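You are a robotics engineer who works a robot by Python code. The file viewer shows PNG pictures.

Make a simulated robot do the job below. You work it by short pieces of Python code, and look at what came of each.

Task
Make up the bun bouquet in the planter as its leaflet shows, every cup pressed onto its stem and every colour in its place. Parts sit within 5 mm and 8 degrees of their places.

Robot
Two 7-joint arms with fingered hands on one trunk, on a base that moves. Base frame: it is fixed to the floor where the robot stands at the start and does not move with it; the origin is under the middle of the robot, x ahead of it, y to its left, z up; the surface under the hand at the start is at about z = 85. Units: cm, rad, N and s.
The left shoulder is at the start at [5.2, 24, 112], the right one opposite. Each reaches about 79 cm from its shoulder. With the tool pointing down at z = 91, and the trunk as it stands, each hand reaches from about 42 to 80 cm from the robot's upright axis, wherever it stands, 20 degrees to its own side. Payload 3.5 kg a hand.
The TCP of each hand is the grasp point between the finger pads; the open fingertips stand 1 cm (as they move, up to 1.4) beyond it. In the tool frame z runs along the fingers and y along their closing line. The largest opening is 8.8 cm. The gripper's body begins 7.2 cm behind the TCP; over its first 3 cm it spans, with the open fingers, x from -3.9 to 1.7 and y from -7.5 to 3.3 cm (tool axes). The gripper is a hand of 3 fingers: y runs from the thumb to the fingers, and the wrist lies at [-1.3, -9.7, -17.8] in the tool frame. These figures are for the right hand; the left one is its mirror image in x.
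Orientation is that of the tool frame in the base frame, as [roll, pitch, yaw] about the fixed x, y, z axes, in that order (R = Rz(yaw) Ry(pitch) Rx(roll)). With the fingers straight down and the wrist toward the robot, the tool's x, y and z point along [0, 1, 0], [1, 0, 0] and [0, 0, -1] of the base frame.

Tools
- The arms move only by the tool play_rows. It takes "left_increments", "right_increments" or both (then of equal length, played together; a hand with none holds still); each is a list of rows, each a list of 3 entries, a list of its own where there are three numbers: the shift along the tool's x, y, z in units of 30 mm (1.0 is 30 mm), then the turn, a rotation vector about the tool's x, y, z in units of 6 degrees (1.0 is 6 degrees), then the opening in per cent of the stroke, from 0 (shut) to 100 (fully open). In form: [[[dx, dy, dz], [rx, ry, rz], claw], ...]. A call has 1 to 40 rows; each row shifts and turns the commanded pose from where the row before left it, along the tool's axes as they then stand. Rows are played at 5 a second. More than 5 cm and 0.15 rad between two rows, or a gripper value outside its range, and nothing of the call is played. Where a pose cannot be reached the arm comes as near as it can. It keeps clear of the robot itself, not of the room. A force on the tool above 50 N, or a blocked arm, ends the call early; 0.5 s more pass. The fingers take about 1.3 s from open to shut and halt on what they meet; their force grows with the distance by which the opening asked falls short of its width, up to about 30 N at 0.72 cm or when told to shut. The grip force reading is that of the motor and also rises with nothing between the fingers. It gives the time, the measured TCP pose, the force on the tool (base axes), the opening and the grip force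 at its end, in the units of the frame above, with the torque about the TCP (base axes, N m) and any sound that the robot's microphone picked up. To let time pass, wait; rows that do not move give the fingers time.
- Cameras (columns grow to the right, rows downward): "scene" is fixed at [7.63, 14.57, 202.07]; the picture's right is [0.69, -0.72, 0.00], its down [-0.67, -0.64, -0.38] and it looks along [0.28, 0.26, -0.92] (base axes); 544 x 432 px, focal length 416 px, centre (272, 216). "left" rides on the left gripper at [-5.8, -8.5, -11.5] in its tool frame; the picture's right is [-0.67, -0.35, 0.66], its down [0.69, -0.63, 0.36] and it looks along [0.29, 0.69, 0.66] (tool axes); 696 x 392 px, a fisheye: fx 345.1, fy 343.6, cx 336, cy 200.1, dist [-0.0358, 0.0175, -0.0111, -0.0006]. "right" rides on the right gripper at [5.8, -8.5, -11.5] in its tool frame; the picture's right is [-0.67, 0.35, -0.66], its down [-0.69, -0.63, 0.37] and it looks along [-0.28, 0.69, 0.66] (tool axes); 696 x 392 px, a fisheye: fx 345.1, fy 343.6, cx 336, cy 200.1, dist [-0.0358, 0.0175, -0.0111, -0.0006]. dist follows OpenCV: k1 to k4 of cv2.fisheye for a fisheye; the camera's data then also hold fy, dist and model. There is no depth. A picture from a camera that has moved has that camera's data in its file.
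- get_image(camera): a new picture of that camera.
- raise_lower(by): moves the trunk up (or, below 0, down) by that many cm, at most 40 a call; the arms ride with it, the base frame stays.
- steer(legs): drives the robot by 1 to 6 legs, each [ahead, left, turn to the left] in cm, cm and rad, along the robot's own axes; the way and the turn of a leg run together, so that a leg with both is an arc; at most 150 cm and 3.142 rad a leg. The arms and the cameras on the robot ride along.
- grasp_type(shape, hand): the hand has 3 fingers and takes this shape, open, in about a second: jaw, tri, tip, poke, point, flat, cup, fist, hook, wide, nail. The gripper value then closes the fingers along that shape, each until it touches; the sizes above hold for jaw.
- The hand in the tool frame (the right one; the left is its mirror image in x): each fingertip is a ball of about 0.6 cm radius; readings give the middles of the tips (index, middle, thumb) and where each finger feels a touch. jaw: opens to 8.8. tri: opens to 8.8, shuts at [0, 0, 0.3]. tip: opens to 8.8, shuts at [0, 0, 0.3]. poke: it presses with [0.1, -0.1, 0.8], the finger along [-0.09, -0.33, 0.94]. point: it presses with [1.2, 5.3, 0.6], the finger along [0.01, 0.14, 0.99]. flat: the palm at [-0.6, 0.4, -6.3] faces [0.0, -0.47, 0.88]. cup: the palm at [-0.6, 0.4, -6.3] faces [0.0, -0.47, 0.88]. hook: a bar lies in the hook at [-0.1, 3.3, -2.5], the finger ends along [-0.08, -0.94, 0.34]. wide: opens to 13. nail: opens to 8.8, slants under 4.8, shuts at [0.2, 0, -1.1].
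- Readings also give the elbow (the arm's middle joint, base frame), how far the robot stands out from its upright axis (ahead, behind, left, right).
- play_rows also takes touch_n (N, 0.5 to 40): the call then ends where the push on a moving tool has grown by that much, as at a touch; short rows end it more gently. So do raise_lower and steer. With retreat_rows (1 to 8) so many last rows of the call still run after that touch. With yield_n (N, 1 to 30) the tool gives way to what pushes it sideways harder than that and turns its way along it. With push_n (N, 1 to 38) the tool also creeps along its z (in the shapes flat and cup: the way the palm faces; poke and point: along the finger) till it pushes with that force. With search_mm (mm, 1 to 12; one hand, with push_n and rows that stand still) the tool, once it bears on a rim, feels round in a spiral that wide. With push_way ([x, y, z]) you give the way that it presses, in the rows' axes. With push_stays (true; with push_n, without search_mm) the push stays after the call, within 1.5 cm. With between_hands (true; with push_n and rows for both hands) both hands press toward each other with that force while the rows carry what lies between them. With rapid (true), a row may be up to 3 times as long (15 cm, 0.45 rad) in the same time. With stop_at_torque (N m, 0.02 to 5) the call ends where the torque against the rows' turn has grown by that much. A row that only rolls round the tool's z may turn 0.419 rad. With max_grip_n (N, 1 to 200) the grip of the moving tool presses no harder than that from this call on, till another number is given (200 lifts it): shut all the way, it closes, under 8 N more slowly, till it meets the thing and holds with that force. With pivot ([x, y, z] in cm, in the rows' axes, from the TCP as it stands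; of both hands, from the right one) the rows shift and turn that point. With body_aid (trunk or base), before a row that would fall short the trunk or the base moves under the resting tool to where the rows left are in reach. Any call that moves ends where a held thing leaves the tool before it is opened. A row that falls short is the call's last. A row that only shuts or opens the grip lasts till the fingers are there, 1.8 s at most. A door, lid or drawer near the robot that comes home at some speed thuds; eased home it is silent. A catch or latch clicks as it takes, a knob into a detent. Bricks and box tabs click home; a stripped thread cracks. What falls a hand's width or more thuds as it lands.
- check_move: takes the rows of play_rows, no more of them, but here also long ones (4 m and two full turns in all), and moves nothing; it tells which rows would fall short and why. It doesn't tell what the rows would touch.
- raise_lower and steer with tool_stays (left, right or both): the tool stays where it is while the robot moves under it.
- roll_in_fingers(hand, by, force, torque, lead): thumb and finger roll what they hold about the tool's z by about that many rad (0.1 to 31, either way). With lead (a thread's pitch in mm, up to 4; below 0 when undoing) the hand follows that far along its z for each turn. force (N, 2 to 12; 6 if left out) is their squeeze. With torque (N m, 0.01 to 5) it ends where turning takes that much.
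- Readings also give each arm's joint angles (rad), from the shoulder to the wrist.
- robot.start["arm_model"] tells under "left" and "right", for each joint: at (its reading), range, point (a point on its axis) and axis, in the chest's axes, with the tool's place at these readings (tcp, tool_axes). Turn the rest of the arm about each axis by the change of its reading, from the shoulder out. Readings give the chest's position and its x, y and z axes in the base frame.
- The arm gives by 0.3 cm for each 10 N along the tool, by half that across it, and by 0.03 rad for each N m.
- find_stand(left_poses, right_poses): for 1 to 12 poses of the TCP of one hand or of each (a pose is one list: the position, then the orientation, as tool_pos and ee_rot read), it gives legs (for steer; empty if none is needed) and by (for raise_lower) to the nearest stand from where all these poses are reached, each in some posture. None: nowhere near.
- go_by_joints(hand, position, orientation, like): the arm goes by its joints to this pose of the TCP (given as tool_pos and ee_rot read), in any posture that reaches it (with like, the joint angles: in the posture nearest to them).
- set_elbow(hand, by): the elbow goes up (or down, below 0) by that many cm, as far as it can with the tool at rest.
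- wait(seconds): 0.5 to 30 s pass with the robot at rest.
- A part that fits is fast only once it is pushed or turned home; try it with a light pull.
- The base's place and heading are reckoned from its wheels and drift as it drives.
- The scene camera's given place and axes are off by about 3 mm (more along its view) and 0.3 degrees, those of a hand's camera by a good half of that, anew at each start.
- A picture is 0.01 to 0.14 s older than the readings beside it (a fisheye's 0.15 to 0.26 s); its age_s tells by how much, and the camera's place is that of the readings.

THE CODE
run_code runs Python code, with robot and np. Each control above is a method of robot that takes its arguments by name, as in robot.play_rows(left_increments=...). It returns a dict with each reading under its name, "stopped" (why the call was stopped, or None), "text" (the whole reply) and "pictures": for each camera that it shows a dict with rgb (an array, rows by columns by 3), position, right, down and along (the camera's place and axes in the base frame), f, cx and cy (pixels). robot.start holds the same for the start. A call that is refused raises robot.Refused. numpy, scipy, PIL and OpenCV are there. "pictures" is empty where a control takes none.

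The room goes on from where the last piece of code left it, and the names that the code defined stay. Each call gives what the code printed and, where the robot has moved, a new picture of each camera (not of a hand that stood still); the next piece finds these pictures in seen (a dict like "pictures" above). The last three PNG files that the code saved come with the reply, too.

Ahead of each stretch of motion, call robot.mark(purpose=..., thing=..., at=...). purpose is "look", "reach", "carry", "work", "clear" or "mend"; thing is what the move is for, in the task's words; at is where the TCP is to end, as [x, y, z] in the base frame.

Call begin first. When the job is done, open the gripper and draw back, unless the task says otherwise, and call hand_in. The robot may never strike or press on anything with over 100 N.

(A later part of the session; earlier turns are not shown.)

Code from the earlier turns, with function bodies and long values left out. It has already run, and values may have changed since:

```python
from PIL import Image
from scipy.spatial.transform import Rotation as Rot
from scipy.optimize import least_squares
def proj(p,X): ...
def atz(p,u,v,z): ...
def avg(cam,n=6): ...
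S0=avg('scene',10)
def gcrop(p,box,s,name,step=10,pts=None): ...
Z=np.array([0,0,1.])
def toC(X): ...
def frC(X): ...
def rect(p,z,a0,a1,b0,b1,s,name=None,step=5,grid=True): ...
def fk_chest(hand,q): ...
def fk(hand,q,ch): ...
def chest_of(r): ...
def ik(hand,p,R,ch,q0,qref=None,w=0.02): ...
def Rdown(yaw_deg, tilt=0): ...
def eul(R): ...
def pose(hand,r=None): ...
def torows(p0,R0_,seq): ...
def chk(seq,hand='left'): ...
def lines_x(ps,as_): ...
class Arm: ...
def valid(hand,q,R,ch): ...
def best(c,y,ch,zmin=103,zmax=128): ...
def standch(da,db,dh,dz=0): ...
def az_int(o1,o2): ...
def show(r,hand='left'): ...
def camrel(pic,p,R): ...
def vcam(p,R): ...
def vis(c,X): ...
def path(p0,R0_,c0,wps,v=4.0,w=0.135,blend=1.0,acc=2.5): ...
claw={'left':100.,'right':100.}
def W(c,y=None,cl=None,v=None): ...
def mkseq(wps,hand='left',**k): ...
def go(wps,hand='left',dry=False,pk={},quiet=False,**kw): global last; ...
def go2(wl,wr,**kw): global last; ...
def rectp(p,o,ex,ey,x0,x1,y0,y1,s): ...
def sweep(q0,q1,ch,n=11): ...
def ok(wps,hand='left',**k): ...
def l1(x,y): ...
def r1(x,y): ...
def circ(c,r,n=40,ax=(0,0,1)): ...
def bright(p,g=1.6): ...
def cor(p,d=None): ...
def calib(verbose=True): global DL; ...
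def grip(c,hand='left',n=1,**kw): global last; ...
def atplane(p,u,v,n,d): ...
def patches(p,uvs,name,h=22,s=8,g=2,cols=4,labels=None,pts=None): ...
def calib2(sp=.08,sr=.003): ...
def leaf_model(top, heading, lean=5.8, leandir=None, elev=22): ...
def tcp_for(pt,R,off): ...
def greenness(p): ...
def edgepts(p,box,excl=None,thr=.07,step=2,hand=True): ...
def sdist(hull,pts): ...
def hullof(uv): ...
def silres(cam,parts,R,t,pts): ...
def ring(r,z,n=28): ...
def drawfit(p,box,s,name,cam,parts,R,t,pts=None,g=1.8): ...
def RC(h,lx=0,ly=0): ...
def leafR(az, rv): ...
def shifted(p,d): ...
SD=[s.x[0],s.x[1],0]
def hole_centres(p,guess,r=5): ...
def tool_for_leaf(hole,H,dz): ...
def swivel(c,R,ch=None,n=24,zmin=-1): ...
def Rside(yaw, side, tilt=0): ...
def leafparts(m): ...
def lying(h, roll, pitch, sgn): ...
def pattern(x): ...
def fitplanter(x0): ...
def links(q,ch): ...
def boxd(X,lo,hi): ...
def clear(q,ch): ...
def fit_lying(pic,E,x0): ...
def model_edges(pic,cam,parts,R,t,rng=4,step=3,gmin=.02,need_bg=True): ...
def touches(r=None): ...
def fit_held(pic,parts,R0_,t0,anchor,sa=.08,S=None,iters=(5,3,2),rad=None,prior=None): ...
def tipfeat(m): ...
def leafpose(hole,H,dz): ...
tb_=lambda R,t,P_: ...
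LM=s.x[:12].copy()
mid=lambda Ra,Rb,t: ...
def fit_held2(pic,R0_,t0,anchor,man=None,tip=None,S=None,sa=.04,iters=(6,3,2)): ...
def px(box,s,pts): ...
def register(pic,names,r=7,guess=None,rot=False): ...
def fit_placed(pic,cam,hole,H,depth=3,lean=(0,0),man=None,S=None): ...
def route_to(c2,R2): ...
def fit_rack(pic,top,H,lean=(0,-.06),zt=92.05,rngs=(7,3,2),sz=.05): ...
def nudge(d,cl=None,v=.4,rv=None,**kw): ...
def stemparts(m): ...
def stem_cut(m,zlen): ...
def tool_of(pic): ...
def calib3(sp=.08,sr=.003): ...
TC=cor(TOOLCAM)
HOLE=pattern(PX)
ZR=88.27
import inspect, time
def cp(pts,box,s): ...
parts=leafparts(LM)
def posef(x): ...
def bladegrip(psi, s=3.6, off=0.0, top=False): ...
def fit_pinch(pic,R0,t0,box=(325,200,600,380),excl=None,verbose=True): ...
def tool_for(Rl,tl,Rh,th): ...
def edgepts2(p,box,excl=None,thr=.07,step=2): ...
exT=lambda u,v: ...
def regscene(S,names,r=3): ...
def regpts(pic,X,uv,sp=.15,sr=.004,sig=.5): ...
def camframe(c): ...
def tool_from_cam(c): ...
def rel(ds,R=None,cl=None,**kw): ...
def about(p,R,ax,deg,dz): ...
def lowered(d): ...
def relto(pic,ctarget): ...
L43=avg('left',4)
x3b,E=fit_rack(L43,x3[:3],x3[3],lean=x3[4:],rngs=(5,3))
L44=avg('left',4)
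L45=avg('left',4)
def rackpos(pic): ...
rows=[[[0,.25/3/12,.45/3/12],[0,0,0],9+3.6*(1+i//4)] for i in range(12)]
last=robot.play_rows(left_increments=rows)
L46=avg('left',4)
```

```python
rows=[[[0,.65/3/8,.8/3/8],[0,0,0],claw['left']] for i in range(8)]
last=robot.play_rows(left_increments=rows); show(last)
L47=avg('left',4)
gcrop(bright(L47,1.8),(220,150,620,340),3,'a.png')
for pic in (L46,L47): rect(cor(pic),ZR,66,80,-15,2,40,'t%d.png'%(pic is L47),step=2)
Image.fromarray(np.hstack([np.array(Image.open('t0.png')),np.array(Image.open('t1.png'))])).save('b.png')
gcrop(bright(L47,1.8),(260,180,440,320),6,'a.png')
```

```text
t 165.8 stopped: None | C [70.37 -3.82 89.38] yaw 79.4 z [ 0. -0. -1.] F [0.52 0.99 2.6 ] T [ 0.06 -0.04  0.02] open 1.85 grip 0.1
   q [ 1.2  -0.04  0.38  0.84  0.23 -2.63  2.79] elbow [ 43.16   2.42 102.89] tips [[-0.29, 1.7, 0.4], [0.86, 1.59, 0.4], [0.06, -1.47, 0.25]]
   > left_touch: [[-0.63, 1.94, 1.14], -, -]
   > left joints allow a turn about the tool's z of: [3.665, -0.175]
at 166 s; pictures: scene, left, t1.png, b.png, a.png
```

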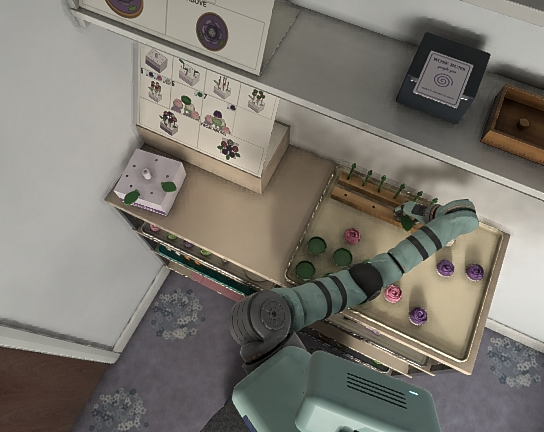

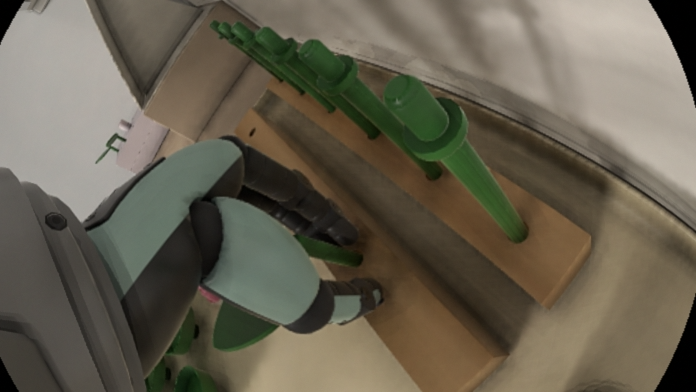

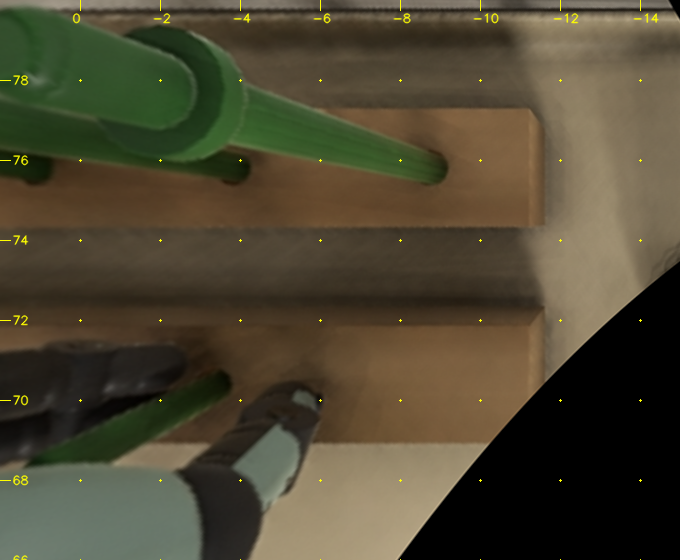

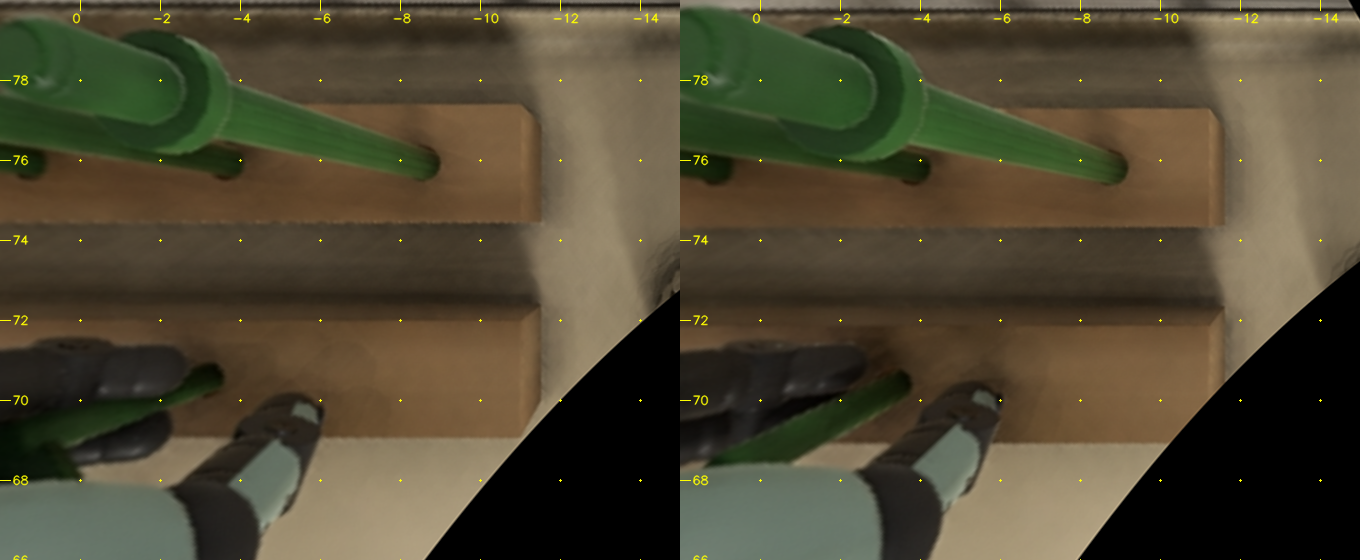

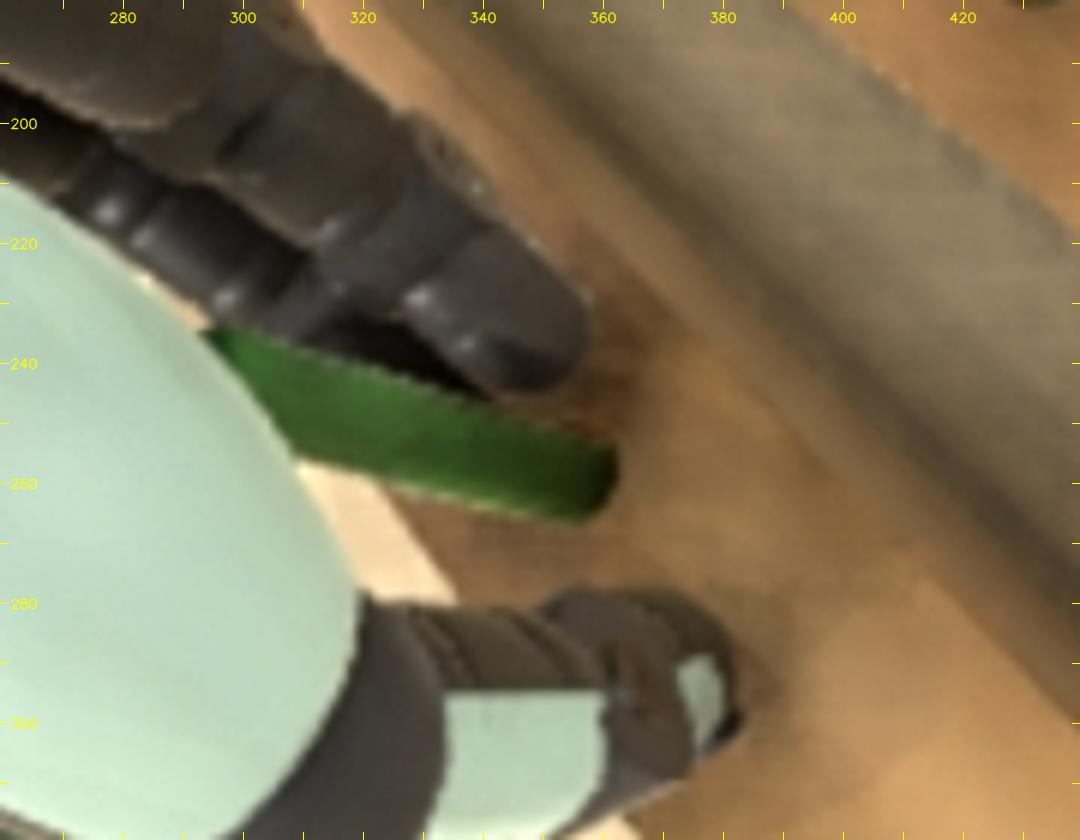

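```python
pt_,Rt_=tool_of(L47)
uvh=cp([(585,478)],(260,180),6)[0]; hb=toC(atz(cor(L47),*uvh,ZR)); print('hole',hb,'in tool',Rt_.T@(frC(hb)-pt_))
x3c,E=fit_rack(L47,[hb[0]-.15,hb[1]],179,lean=(0,-.04),rngs=(9,5,3))
drawfit(L47,(200,180,440,370),4.5,'a.png',cor(L47),parts,RC(*x3c[3:]),frC(x3c[:3]),E,1.8)
pt3=toC(frC(x3c[:3])-RC(*x3c[3:])[:,2]*2.0); print(pt3,Rt_.T@(frC(pt3)-pt_))
```

```text
hole [70.4  -3.47 88.27] in tool [0.08 0.58 0.87]
top [70.03 -3.49 92.06] heading 157.8 lean [ 0.95 -5.31] n 13 rms 0.47
[70.22 -3.46 90.06] [ 0.26  0.55 -0.92]
at 166 s; pictures: a.png
```

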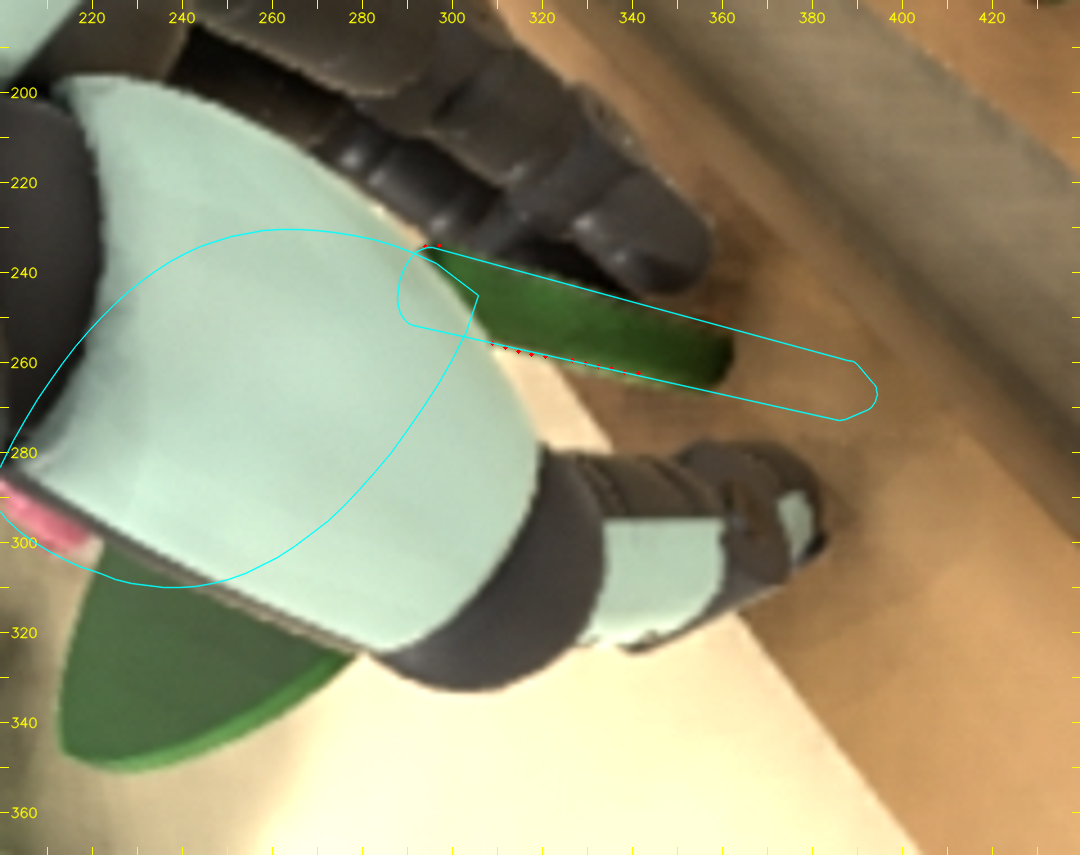

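```python
Em=cp([(104,548),(75,630),(58,720),(70,760),(120,772),(200,757),(280,715),(345,660),(430,243),(560,280),(680,312),(495,345),(600,372),(690,392)],(200,180),4.5)
def f(x):
    R_=RC(*x[3:]); t_=frC(x[:3]); hb_=toC(t_-R_[:,2]*(x[2]-ZR))
    return np.r_[silres(cor(L47),parts,R_,t_,Em)/.7,(x[2]-91.9)/.15,(hb_[:2]-hb[:2])/.05,x[4:]/.06]
s=least_squares(f,[70.2,-3.5,92,195,0,-.04],loss='soft_l1',x_scale=[.1]*3+[2,.03,.03]); x3c=s.x; print(x3c[:4],np.degrees(x3c[4:]))
drawfit(L47,(200,180,440,370),4.5,'a.png',cor(L47),parts,RC(*x3c[3:]),frC(x3c[:3]),Em,1.8)
pt3=toC(frC(x3c[:3])-RC(*x3c[3:])[:,2]*2.1); print(pt3,Rt_.T@(frC(pt3)-pt_),toC(pt_))
```

```text
[ 70.18  -3.55  92.03 195.35] [ 0.96 -2.82]
[70.28 -3.51 89.93] [ 0.19  0.51 -0.79] [70.38 -4.05 89.14]
at 166 s; pictures: a.png
```

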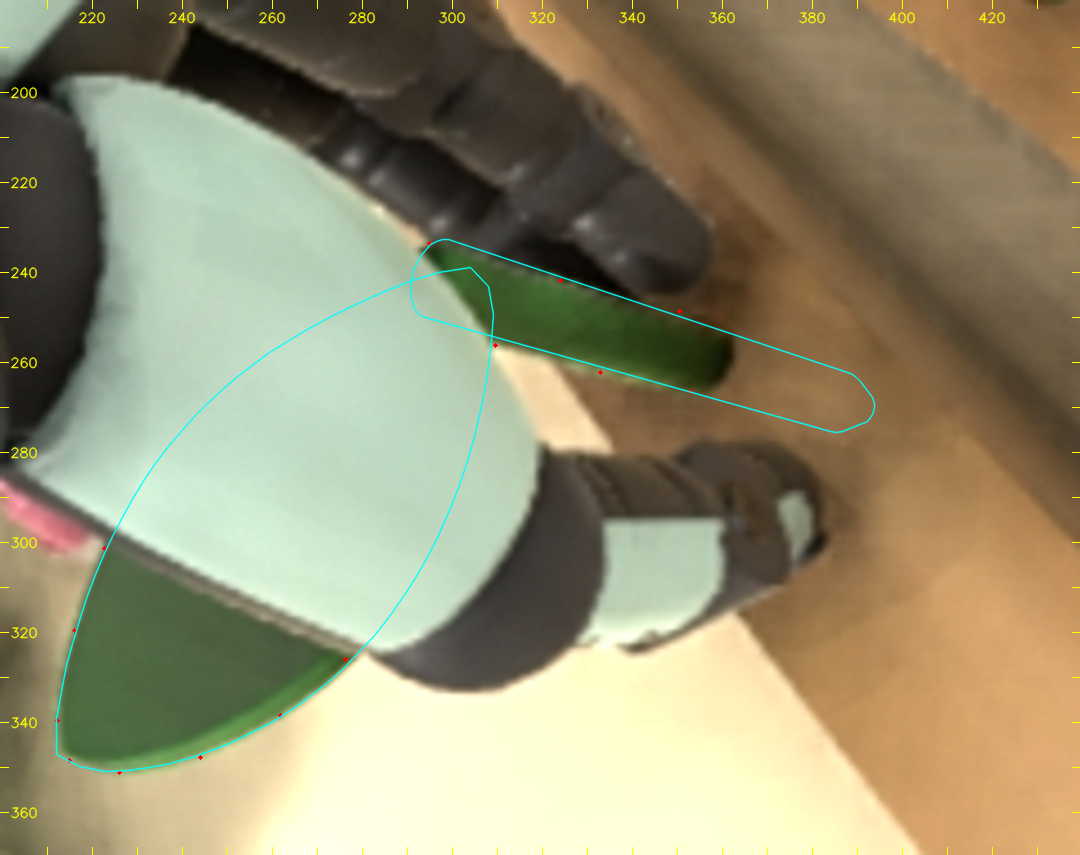

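```python
robot.mark(purpose='reach',thing='leaf 3: light three-tip hold on its stalk',at=[float(v) for v in frC(pt3+[0,0,.33])])
rows=[[[0,.1/3,-.4/3],[0,0,0],claw['left']],[[0,.15/3,-.4/3],[0,0,0],claw['left']],[[0,.15/3,-.25/3],[0,0,0],16],[[0,0,0],[0,0,0],11],[[0,0,0],[0,0,0],5],[[0,0,0],[0,0,0],5]]
last=robot.play_rows(left_increments=rows,max_grip_n=1.6); claw['left']=5; show(last)
L48=avg('left',4)
drawfit(L48,(200,180,440,370),4.5,'a.png',cor(L48),parts,RC(*x3c[3:]),frC(x3c[:3]),None,1.8)
```

```text
t 170.2 stopped: None | C [70.3  -3.63 90.3 ] yaw 79.3 z [ 0. -0. -1.] F [0.34 0.73 0.7 ] T [-0.01 -0.03 -0.03] open 0.64 grip 1.8
   q [ 1.21 -0.04  0.4   0.87  0.22 -2.67  2.78] elbow [ 42.77   2.13 102.53] tips [[-0.49, 0.99, 0.35], [0.89, 0.97, 0.46], [-0.07, -0.91, 0.2]]
   > left_touch: [[-0.06, 0.6, 0.42], [0.57, 0.55, 0.36], -]
   > left joints allow a turn about the tool's z of: [3.665, -0.175]
at 170 s; pictures: scene, left, a.png
```

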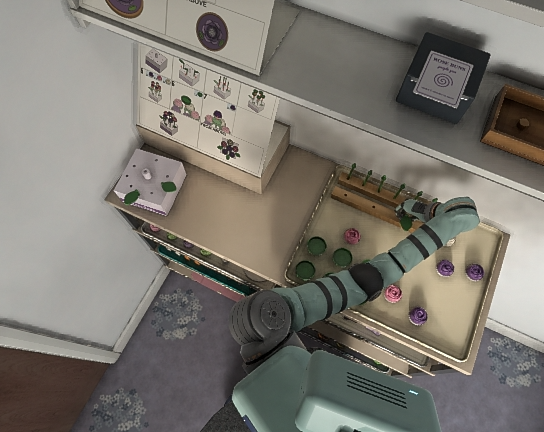

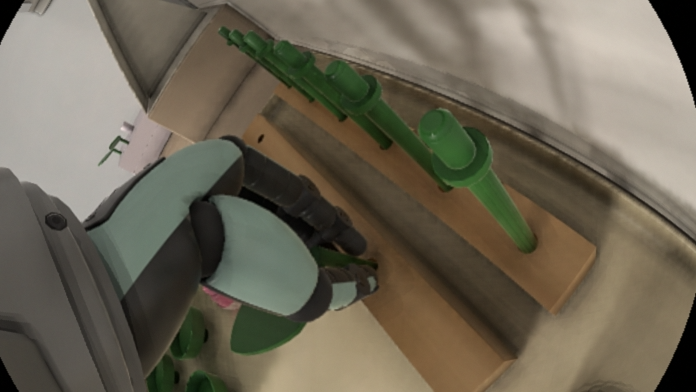

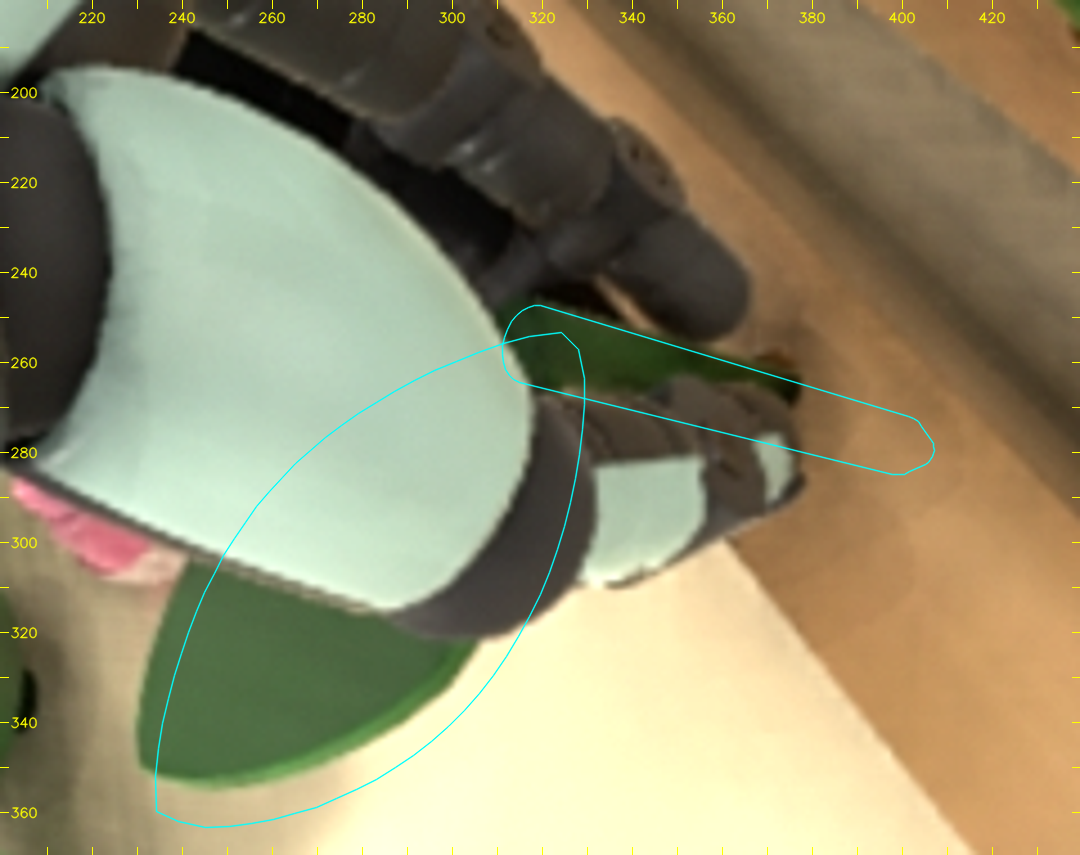

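```python
rows=[[[0,.1/3,0],[0,0,0],5],[[0,.1/3,0],[0,0,0],5]]+[[[0,0,0],[0,0,0],5]]*3
last=robot.play_rows(left_increments=rows); show(last)
L49=avg('left',4)
drawfit(L49,(200,180,440,370),4.5,'a.png',cor(L49),parts,RC(*x3c[3:]),frC(x3c[:3]),None,1.8)
```

```text
t 171.2 stopped: None | C [70.56 -3.39 90.33] yaw 79.3 z [ 0. -0. -1.] F [-0.61  0.4   0.6 ] T [ 0.03 -0.01  0.01] open 0.26 grip 0.3
   q [ 1.21 -0.04  0.4   0.87  0.22 -2.66  2.78] elbow [ 43.22   2.2  102.62] tips [[-0.42, 0.82, 0.32], [0.87, 0.91, 0.43], [-0.04, -0.87, 0.24]]
   > left_touch: [-, [0.6, 0.5, 0.33], -]
   > left joints allow a turn about the tool's z of: [3.665, -0.175]
at 171 s; pictures: scene, left, a.png
```

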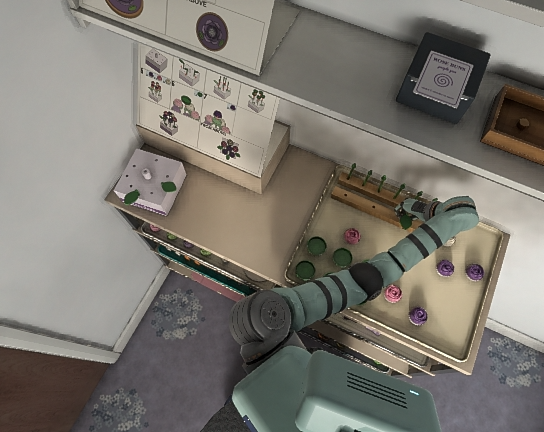

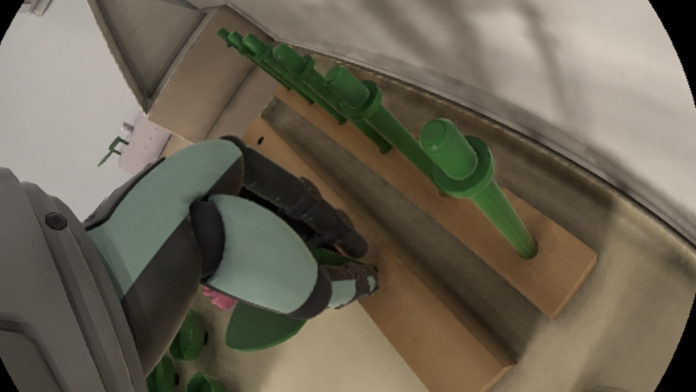

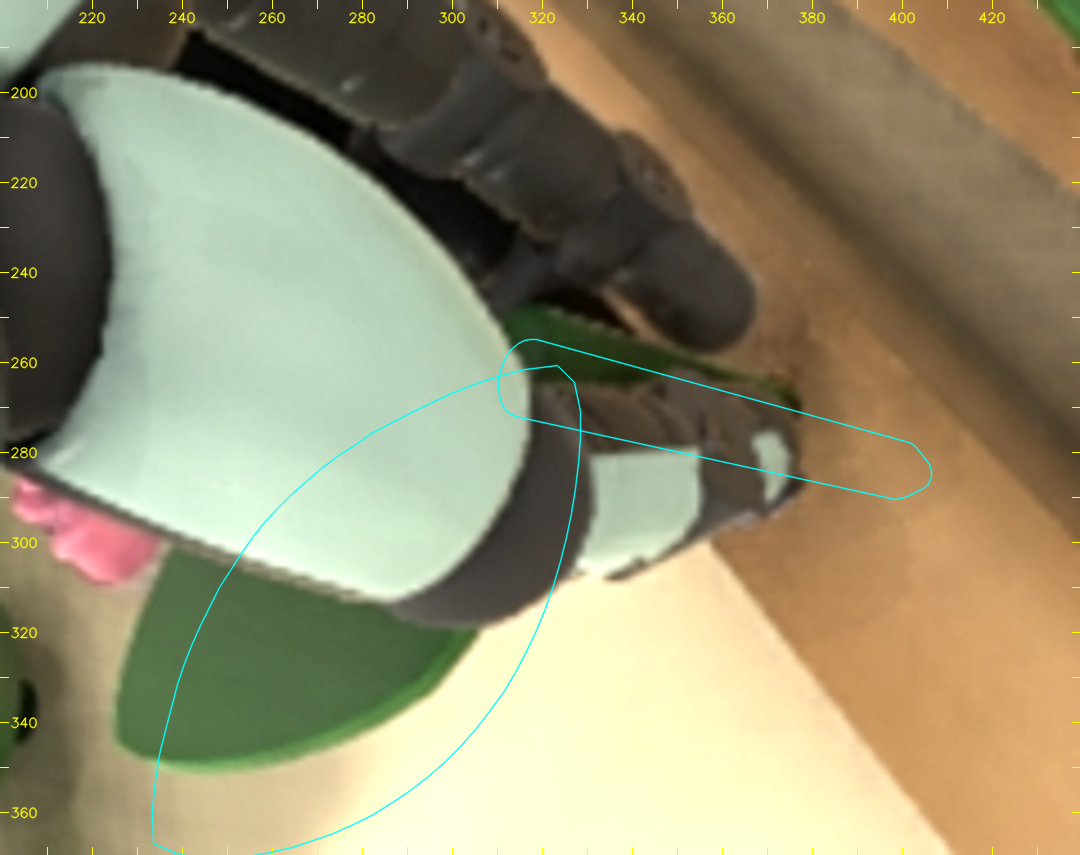

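```python
grip(0,max_grip_n=1.6)
last=robot.wait(seconds=.6); show(last)
L50=avg('left',4)
drawfit(L50,(200,180,440,370),4.5,'a.png',cor(L50),parts,RC(*x3c[3:]),frC(x3c[:3]),None,1.8)
```

```text
t 171.9 stopped: None | C [70.55 -3.41 90.31] yaw 79.3 z [ 0. -0. -1.] F [-0.32 -0.    0.2 ] T [0.   0.01 0.01] open 0.04 grip 1.5
   q [ 1.21 -0.04  0.4   0.87  0.22 -2.66  2.78] elbow [ 43.22   2.2  102.62] tips [[-0.47, 0.38, 0.31], [0.87, 0.8, 0.32], [-0.01, -0.7, 0.27]]
   > left_touch: [[-0.1, 0.3, 0.34], [0.59, 0.46, 0.27], [0.16, -0.13, 0.21]]
   > left joints allow a turn about the tool's z of: [3.665, -0.175]
t 172.5 stopped: None | C [70.54 -3.4  90.32] yaw 79.3 z [ 0. -0. -1.] F [-0.03  0.22  0.2 ] T [-0.02 -0.04  0.02] open 0.2 grip 1.5
   q [ 1.21 -0.04  0.4   0.87  0.22 -2.66  2.78] elbow [ 43.22   2.2  102.62] tips [[-0.57, 0.59, 0.28], [0.87, 0.8, 0.32], [-0.05, -0.59, 0.19]]
   > left_touch: [[0.0, 0.38, 0.32], [0.57, 0.58, 0.33], [0.23, -0.14, 0.21]]
at 173 s; pictures: scene, a.png
```

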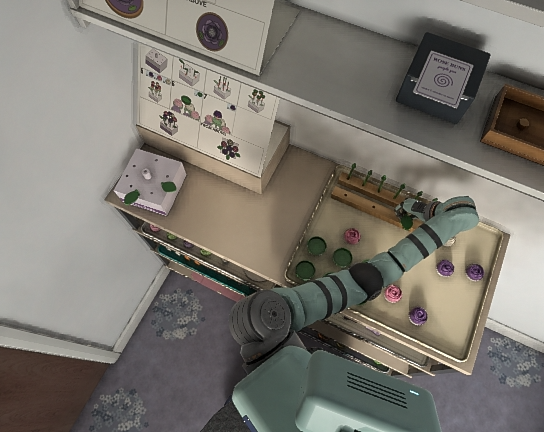

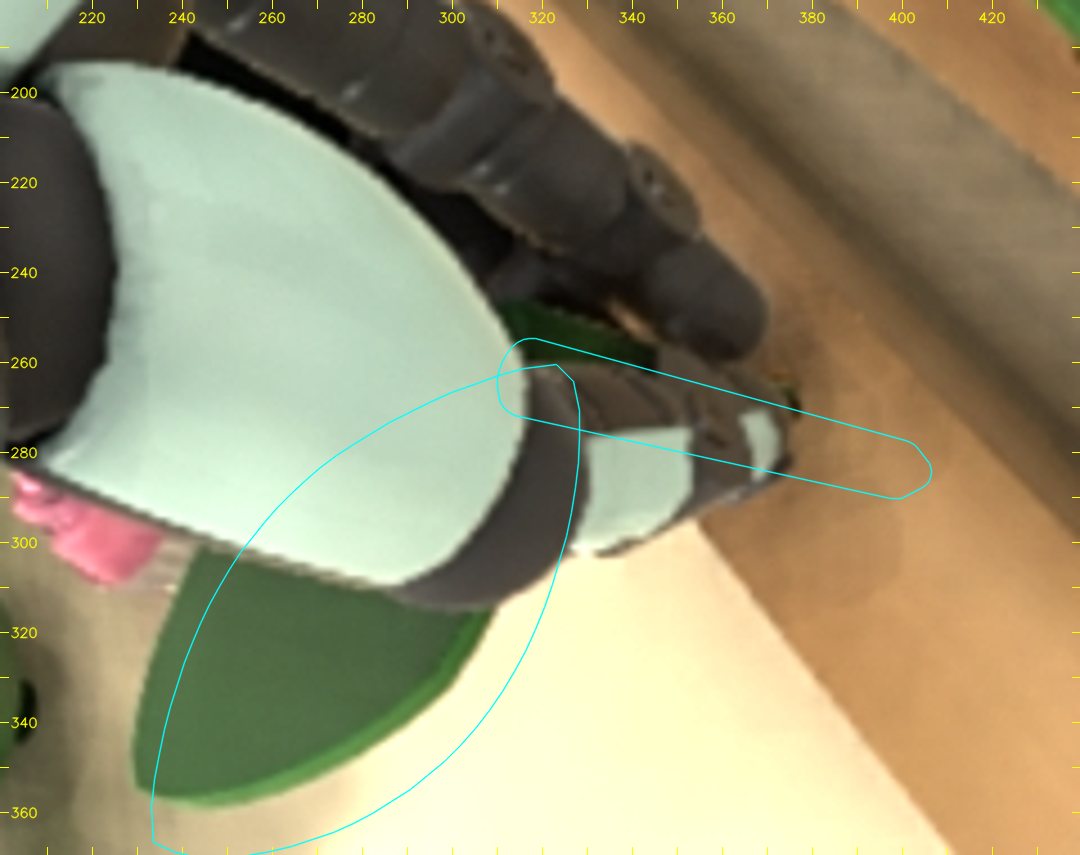

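```python
robot.mark(purpose='carry',thing='leaf 3 to the left leaf hole of the planter',at=[float(v) for v in frC(HOLE['lL']+[0,0,7])])
rel([(-.05,0,2.5,.7),(-.3,0.3,5.5,1.3)],max_grip_n=1.3)
L51=avg('left',4)
gcrop(bright(L51,1.6),(200,180,440,370),4.5,'a.png')
time.sleep(1.5); L52=avg('left',4)
print(np.abs(L52['rgb'].astype(float)-L51['rgb'])[250:370,220:420].max())
```

```text
t 174.4 stopped: None | C [70.23 -3.1  95.73] yaw 79.3 z [ 0. -0. -1.] F [-0.06 -0.51  0.1 ] T [ 0.01 -0.    0.02] open 0.11 grip 1.0
   q [ 1.28 -0.08  0.5   0.98  0.25 -2.88  2.82] elbow [ 42.79   0.77 104.25] tips [[-0.57, 0.59, 0.28], [0.87, 0.8, 0.32], [0.06, -0.62, 0.27]]
   > left_touch: [[-0.09, 0.35, 0.45], [0.58, 0.57, 0.31], [0.13, -0.06, 0.27]]
   > left joints allow a turn about the tool's z of: [3.84, -0.175]
6.0
at 174 s; pictures: scene, left, a.png
```

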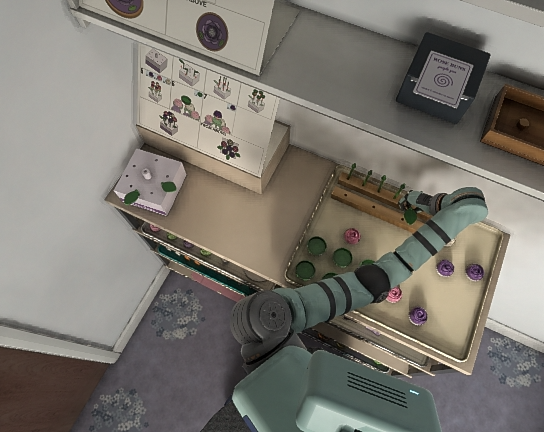

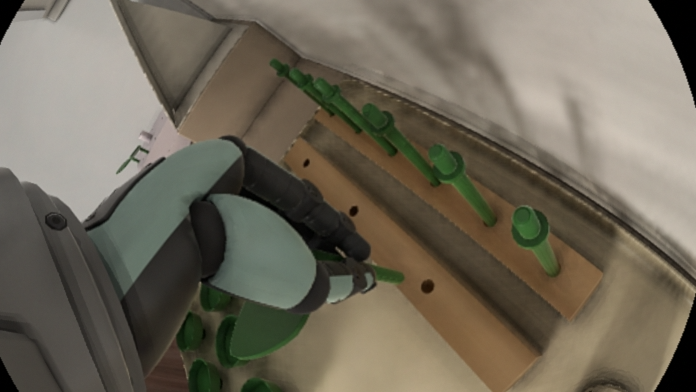

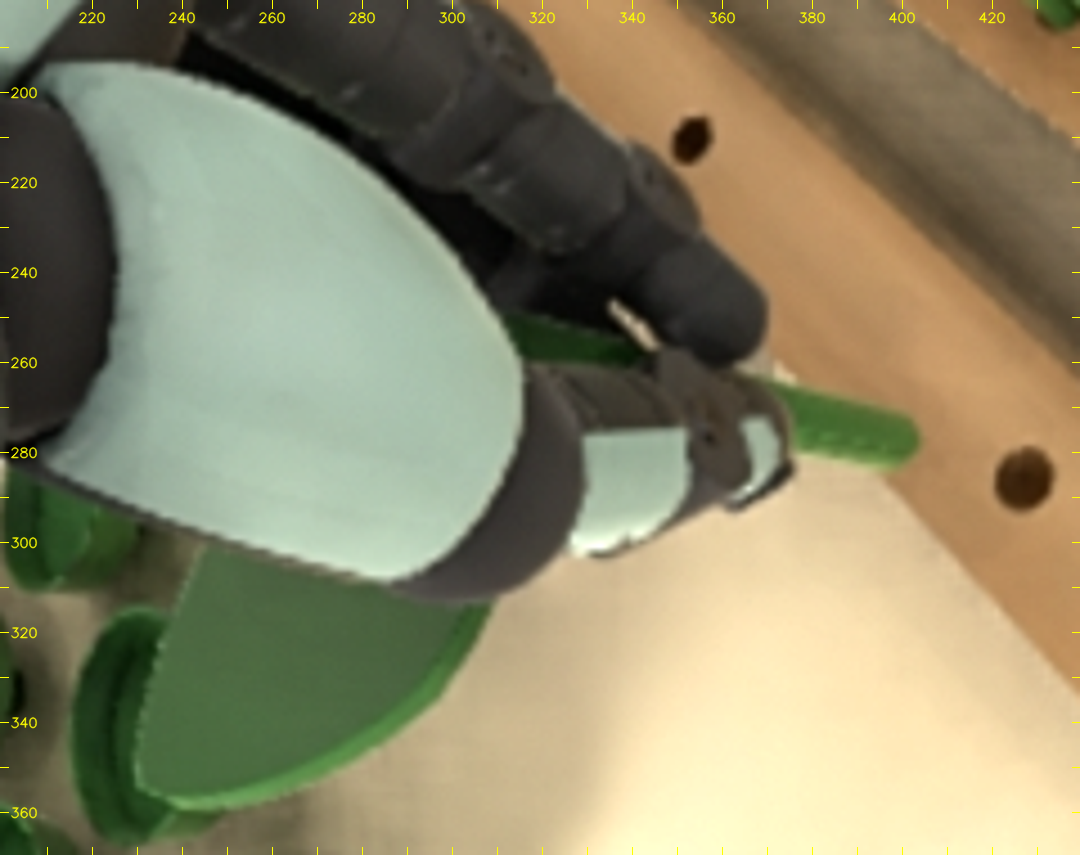

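```python
Em=cp([(200,555),(160,660),(137,750),(145,795),(200,810),(280,797),(380,745),(440,700),(490,615),(760,378),(830,394),(900,412),(921,440),(900,467),(850,462),(800,452),(520,315),(590,330)],(200,180),4.5)
def fit_V(E,R0,t0,anchor=(.26,.24,.33),sa=.05,parts_=None):
    parts_=parts if parts_ is None else parts_; a=np.array(anchor)
    def ps(x): Q=Rot.from_rotvec(x[3:]).as_matrix(); return Q@R0,Q@(t0-a)+a+x[:3]
    def f(x):
        R,t=ps(x); d=(a-t); d=d-R[:,2]*(d@R[:,2]); return np.r_[silres(TC,parts_,R,t,E)/.7,d/sa]
    s=least_squares(f,np.zeros(6),loss='soft_l1',x_scale=[.1]*3+[.03]*3); R,t=ps(s.x)
    print('rms %.2f'%np.sqrt(np.mean(s.fun**2)),'top',t,'axis',R[:,2],'x',R[:,0],'sd',np.sqrt(np.diag(np.linalg.inv(s.jac.T@s.jac)))); return R,t
p,R=pose('left'); Rh,th=fit_V(Em,R.T@RC(192),np.array([.26,.24,-1.7])); print('foot',th-Rh[:,2]*6.65)
drawfit(L52,(200,180,440,370),4.5,'a.png',TC,parts,Rh,th,Em,1.6)
for H_ in (115.2,119):
    cab,Ri=tool_for(RC(H_),frC(HOLE['lL'])+Z*(LM[8]+2.5),Rh,th); print(cab,toC(Ri[:,1]),toC(Ri[:,2]))
    wp=[([66,12,98],mid(R,Ri,.25),0,3.5),([57,38,100],mid(R,Ri,.65),0,3.5),([48,58,104.5],mid(R,Ri,.9),0,3.5),(cab+[0,-1.5,2],Ri,0,3.5),(cab,Ri,0,2)]
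    go(wp+[(cab-[0,0,6.3],Ri,0,3)],dry=True)
```

```text
rms 0.75 top [ 0.55  0.17 -1.94] axis [ 0.08 -0.02 -1.  ] x [ 0.92 -0.39  0.08] sd [0.03 0.04 0.04 0.01 0.01 0.01]
foot [0.04 0.31 4.68]
[ 45.35  74.94 100.13] [ 1.    0.03 -0.02] [-0.02  0.08 -1.  ]
28 rows: every row is in reach
[ 45.38  74.93 100.13] [ 0.99  0.1  -0.02] [-0.03  0.07 -1.  ]
28 rows: every row is in reach
at 174 s; pictures: scene, a.png
```

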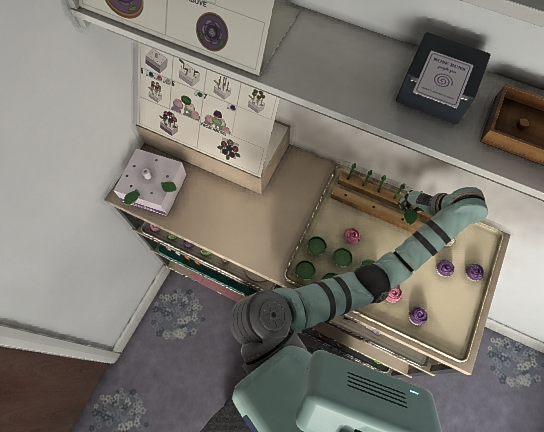

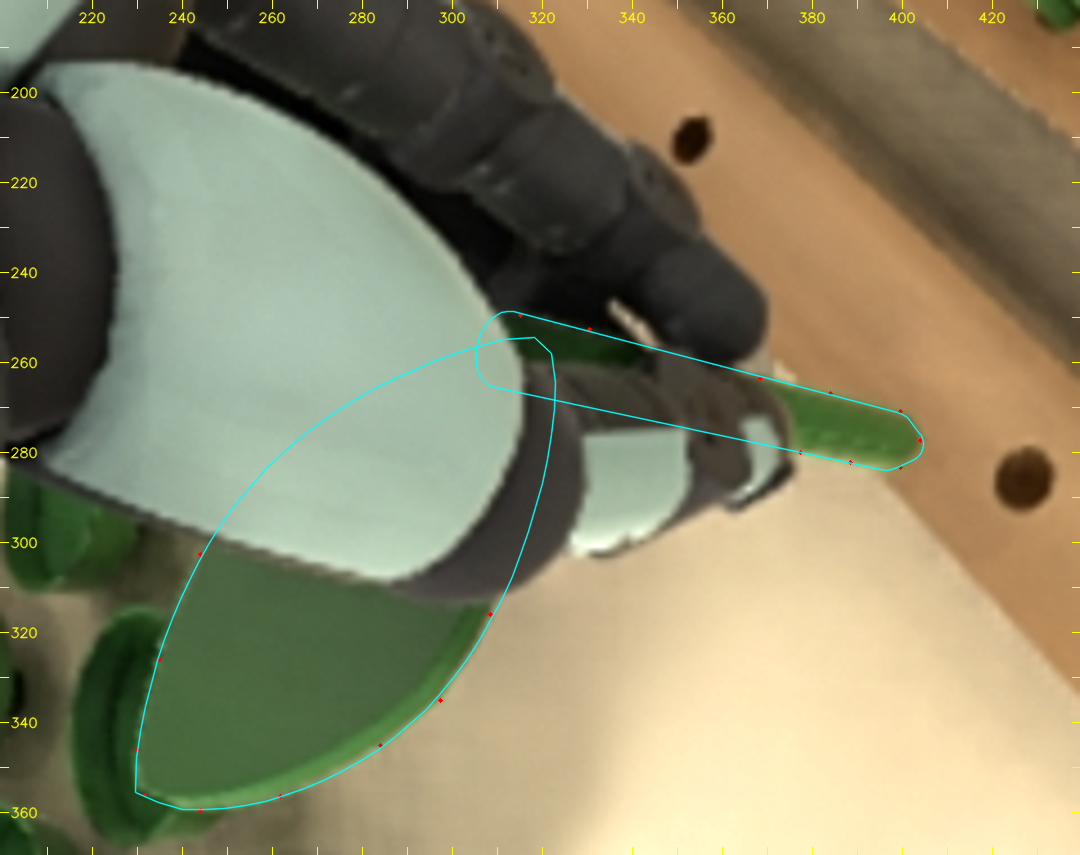

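```python
cab,Ri=tool_for(RC(115.2),frC(HOLE['lL'])+Z*(LM[8]+2.5),Rh,th)
wp=[([66,12,98],mid(R,Ri,.25),0,3.3),([55.5,38,100],mid(R,Ri,.65),0,3.5),([48,58,104.5],mid(R,Ri,.9),0,3.5),(cab+[0,-1.5,2],Ri,0,3.),(cab,Ri,0,2)]
go(wp,pk=dict(blend=1.4))
print(clear(np.array(last['left_joint angles']),chest_of(last)))
L53=avg('left',6)
drawfit(L53,(200,120,620,392),3,'a.png',TC,parts,Rh,th,proj(cor(L53),frC(np.array(list(HOLE.values())))),1.3)
```

```text
t 178.2 stopped: stopped in row 12 (left hand): the arm was blocked (forearm on something outside); the commanded pose is now the measured one | C [60.15 26.65 99.44] yaw 42.3 z [-0.    0.03 -1.  ] F [-0.98 -0.11 -0.1 ] T [ 0.   -0.02  0.  ] open 0.11 grip 1.1
   q [ 0.8   0.04  0.81  2.27  0.25 -2.62  1.03] elbow [39.69 11.23 92.98] tips [[-0.57, 0.59, 0.28], [0.87, 0.8, 0.32], [0.06, -0.62, 0.27]]
   > left_touch: [[-0.12, 0.35, 0.39], [0.66, 0.46, 0.27], [0.17, -0.09, 0.3]]
   > left joints allow a turn about the tool's z of: [3.84, -2.269]
   > the left forearm leant on something, up to 60 N
   > hardest press of base, trunk or arm so far: 57 N
   > stops so far: 1
   > stopped in row 12 (left hand): the arm was blocked (forearm on something outside); the commanded pose is now the measured one
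0.2 elbow-cups
at 178 s; hardest press of base, trunk or arm so far: 57 N; pictures: scene, left, a.png
```

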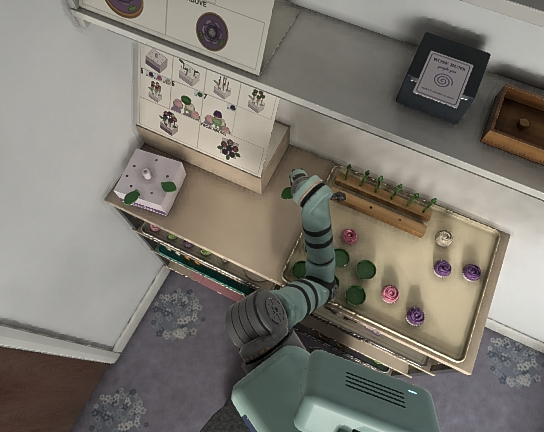

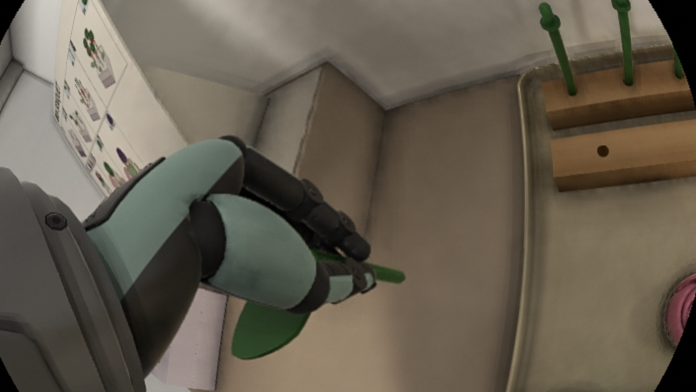

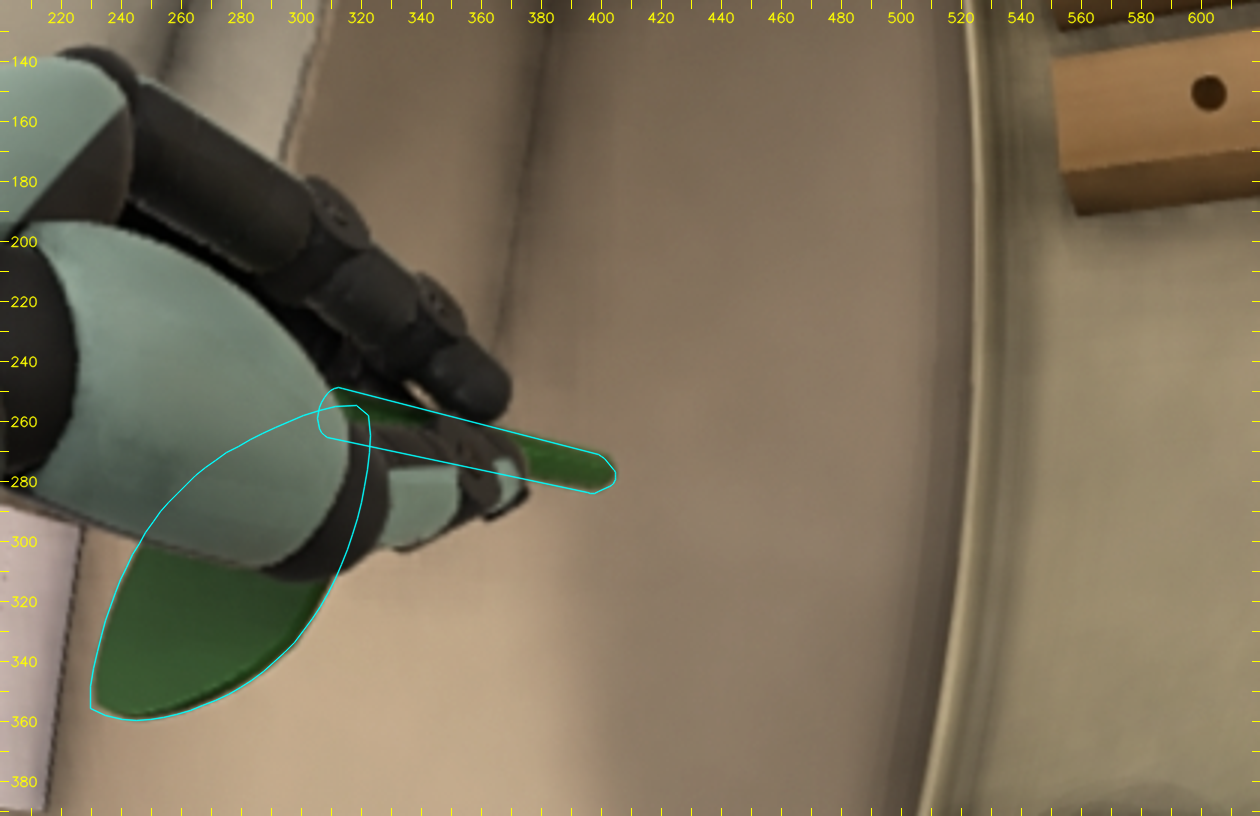

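```python
robot.mark(purpose='mend',thing='lift the forearm clear of the tray',at=[float(v) for v in pose('left')[0]+Z*7])
last=robot.raise_lower(by=7); show(last)
print(clear(np.array(last['left_joint angles']),chest_of(last)),toC(fk('left',np.zeros(7),chest_of(last))[2][1]))
S20=avg('scene',8)
rect(shifted(S20,SD),87.3,35,83,-36,28,16,'a.png'); rect(shifted(S0,SD),87.3,35,83,-36,28,16,'b.png')
```

```text
t 179.6 stopped: None | C [ 60.05  26.52 106.4 ] yaw 42.2 z [-0.    0.03 -1.  ] F [0.21 0.98 0.2 ] T [-0.01  0.01  0.  ] open 0.11 grip 1.7
   q [ 1.04 -0.2   1.11  2.21 -0.38 -2.    0.43] elbow [ 37.99   3.01 106.58] tips [[-0.57, 0.59, 0.28], [0.87, 0.8, 0.32], [0.06, -0.62, 0.27]]
   > left_touch: [[-0.07, 0.39, 0.44], [0.57, 0.52, 0.34], [0.15, -0.07, 0.34]]
   > hardest press of base, trunk or arm so far: 57 N
   > stops so far: 1
9.5 fore-shelf [ 18.79  21.37 122.84]
at 180 s; hardest press of base, trunk or arm so far: 57 N; pictures: scene, right, left, a.png, b.png
```

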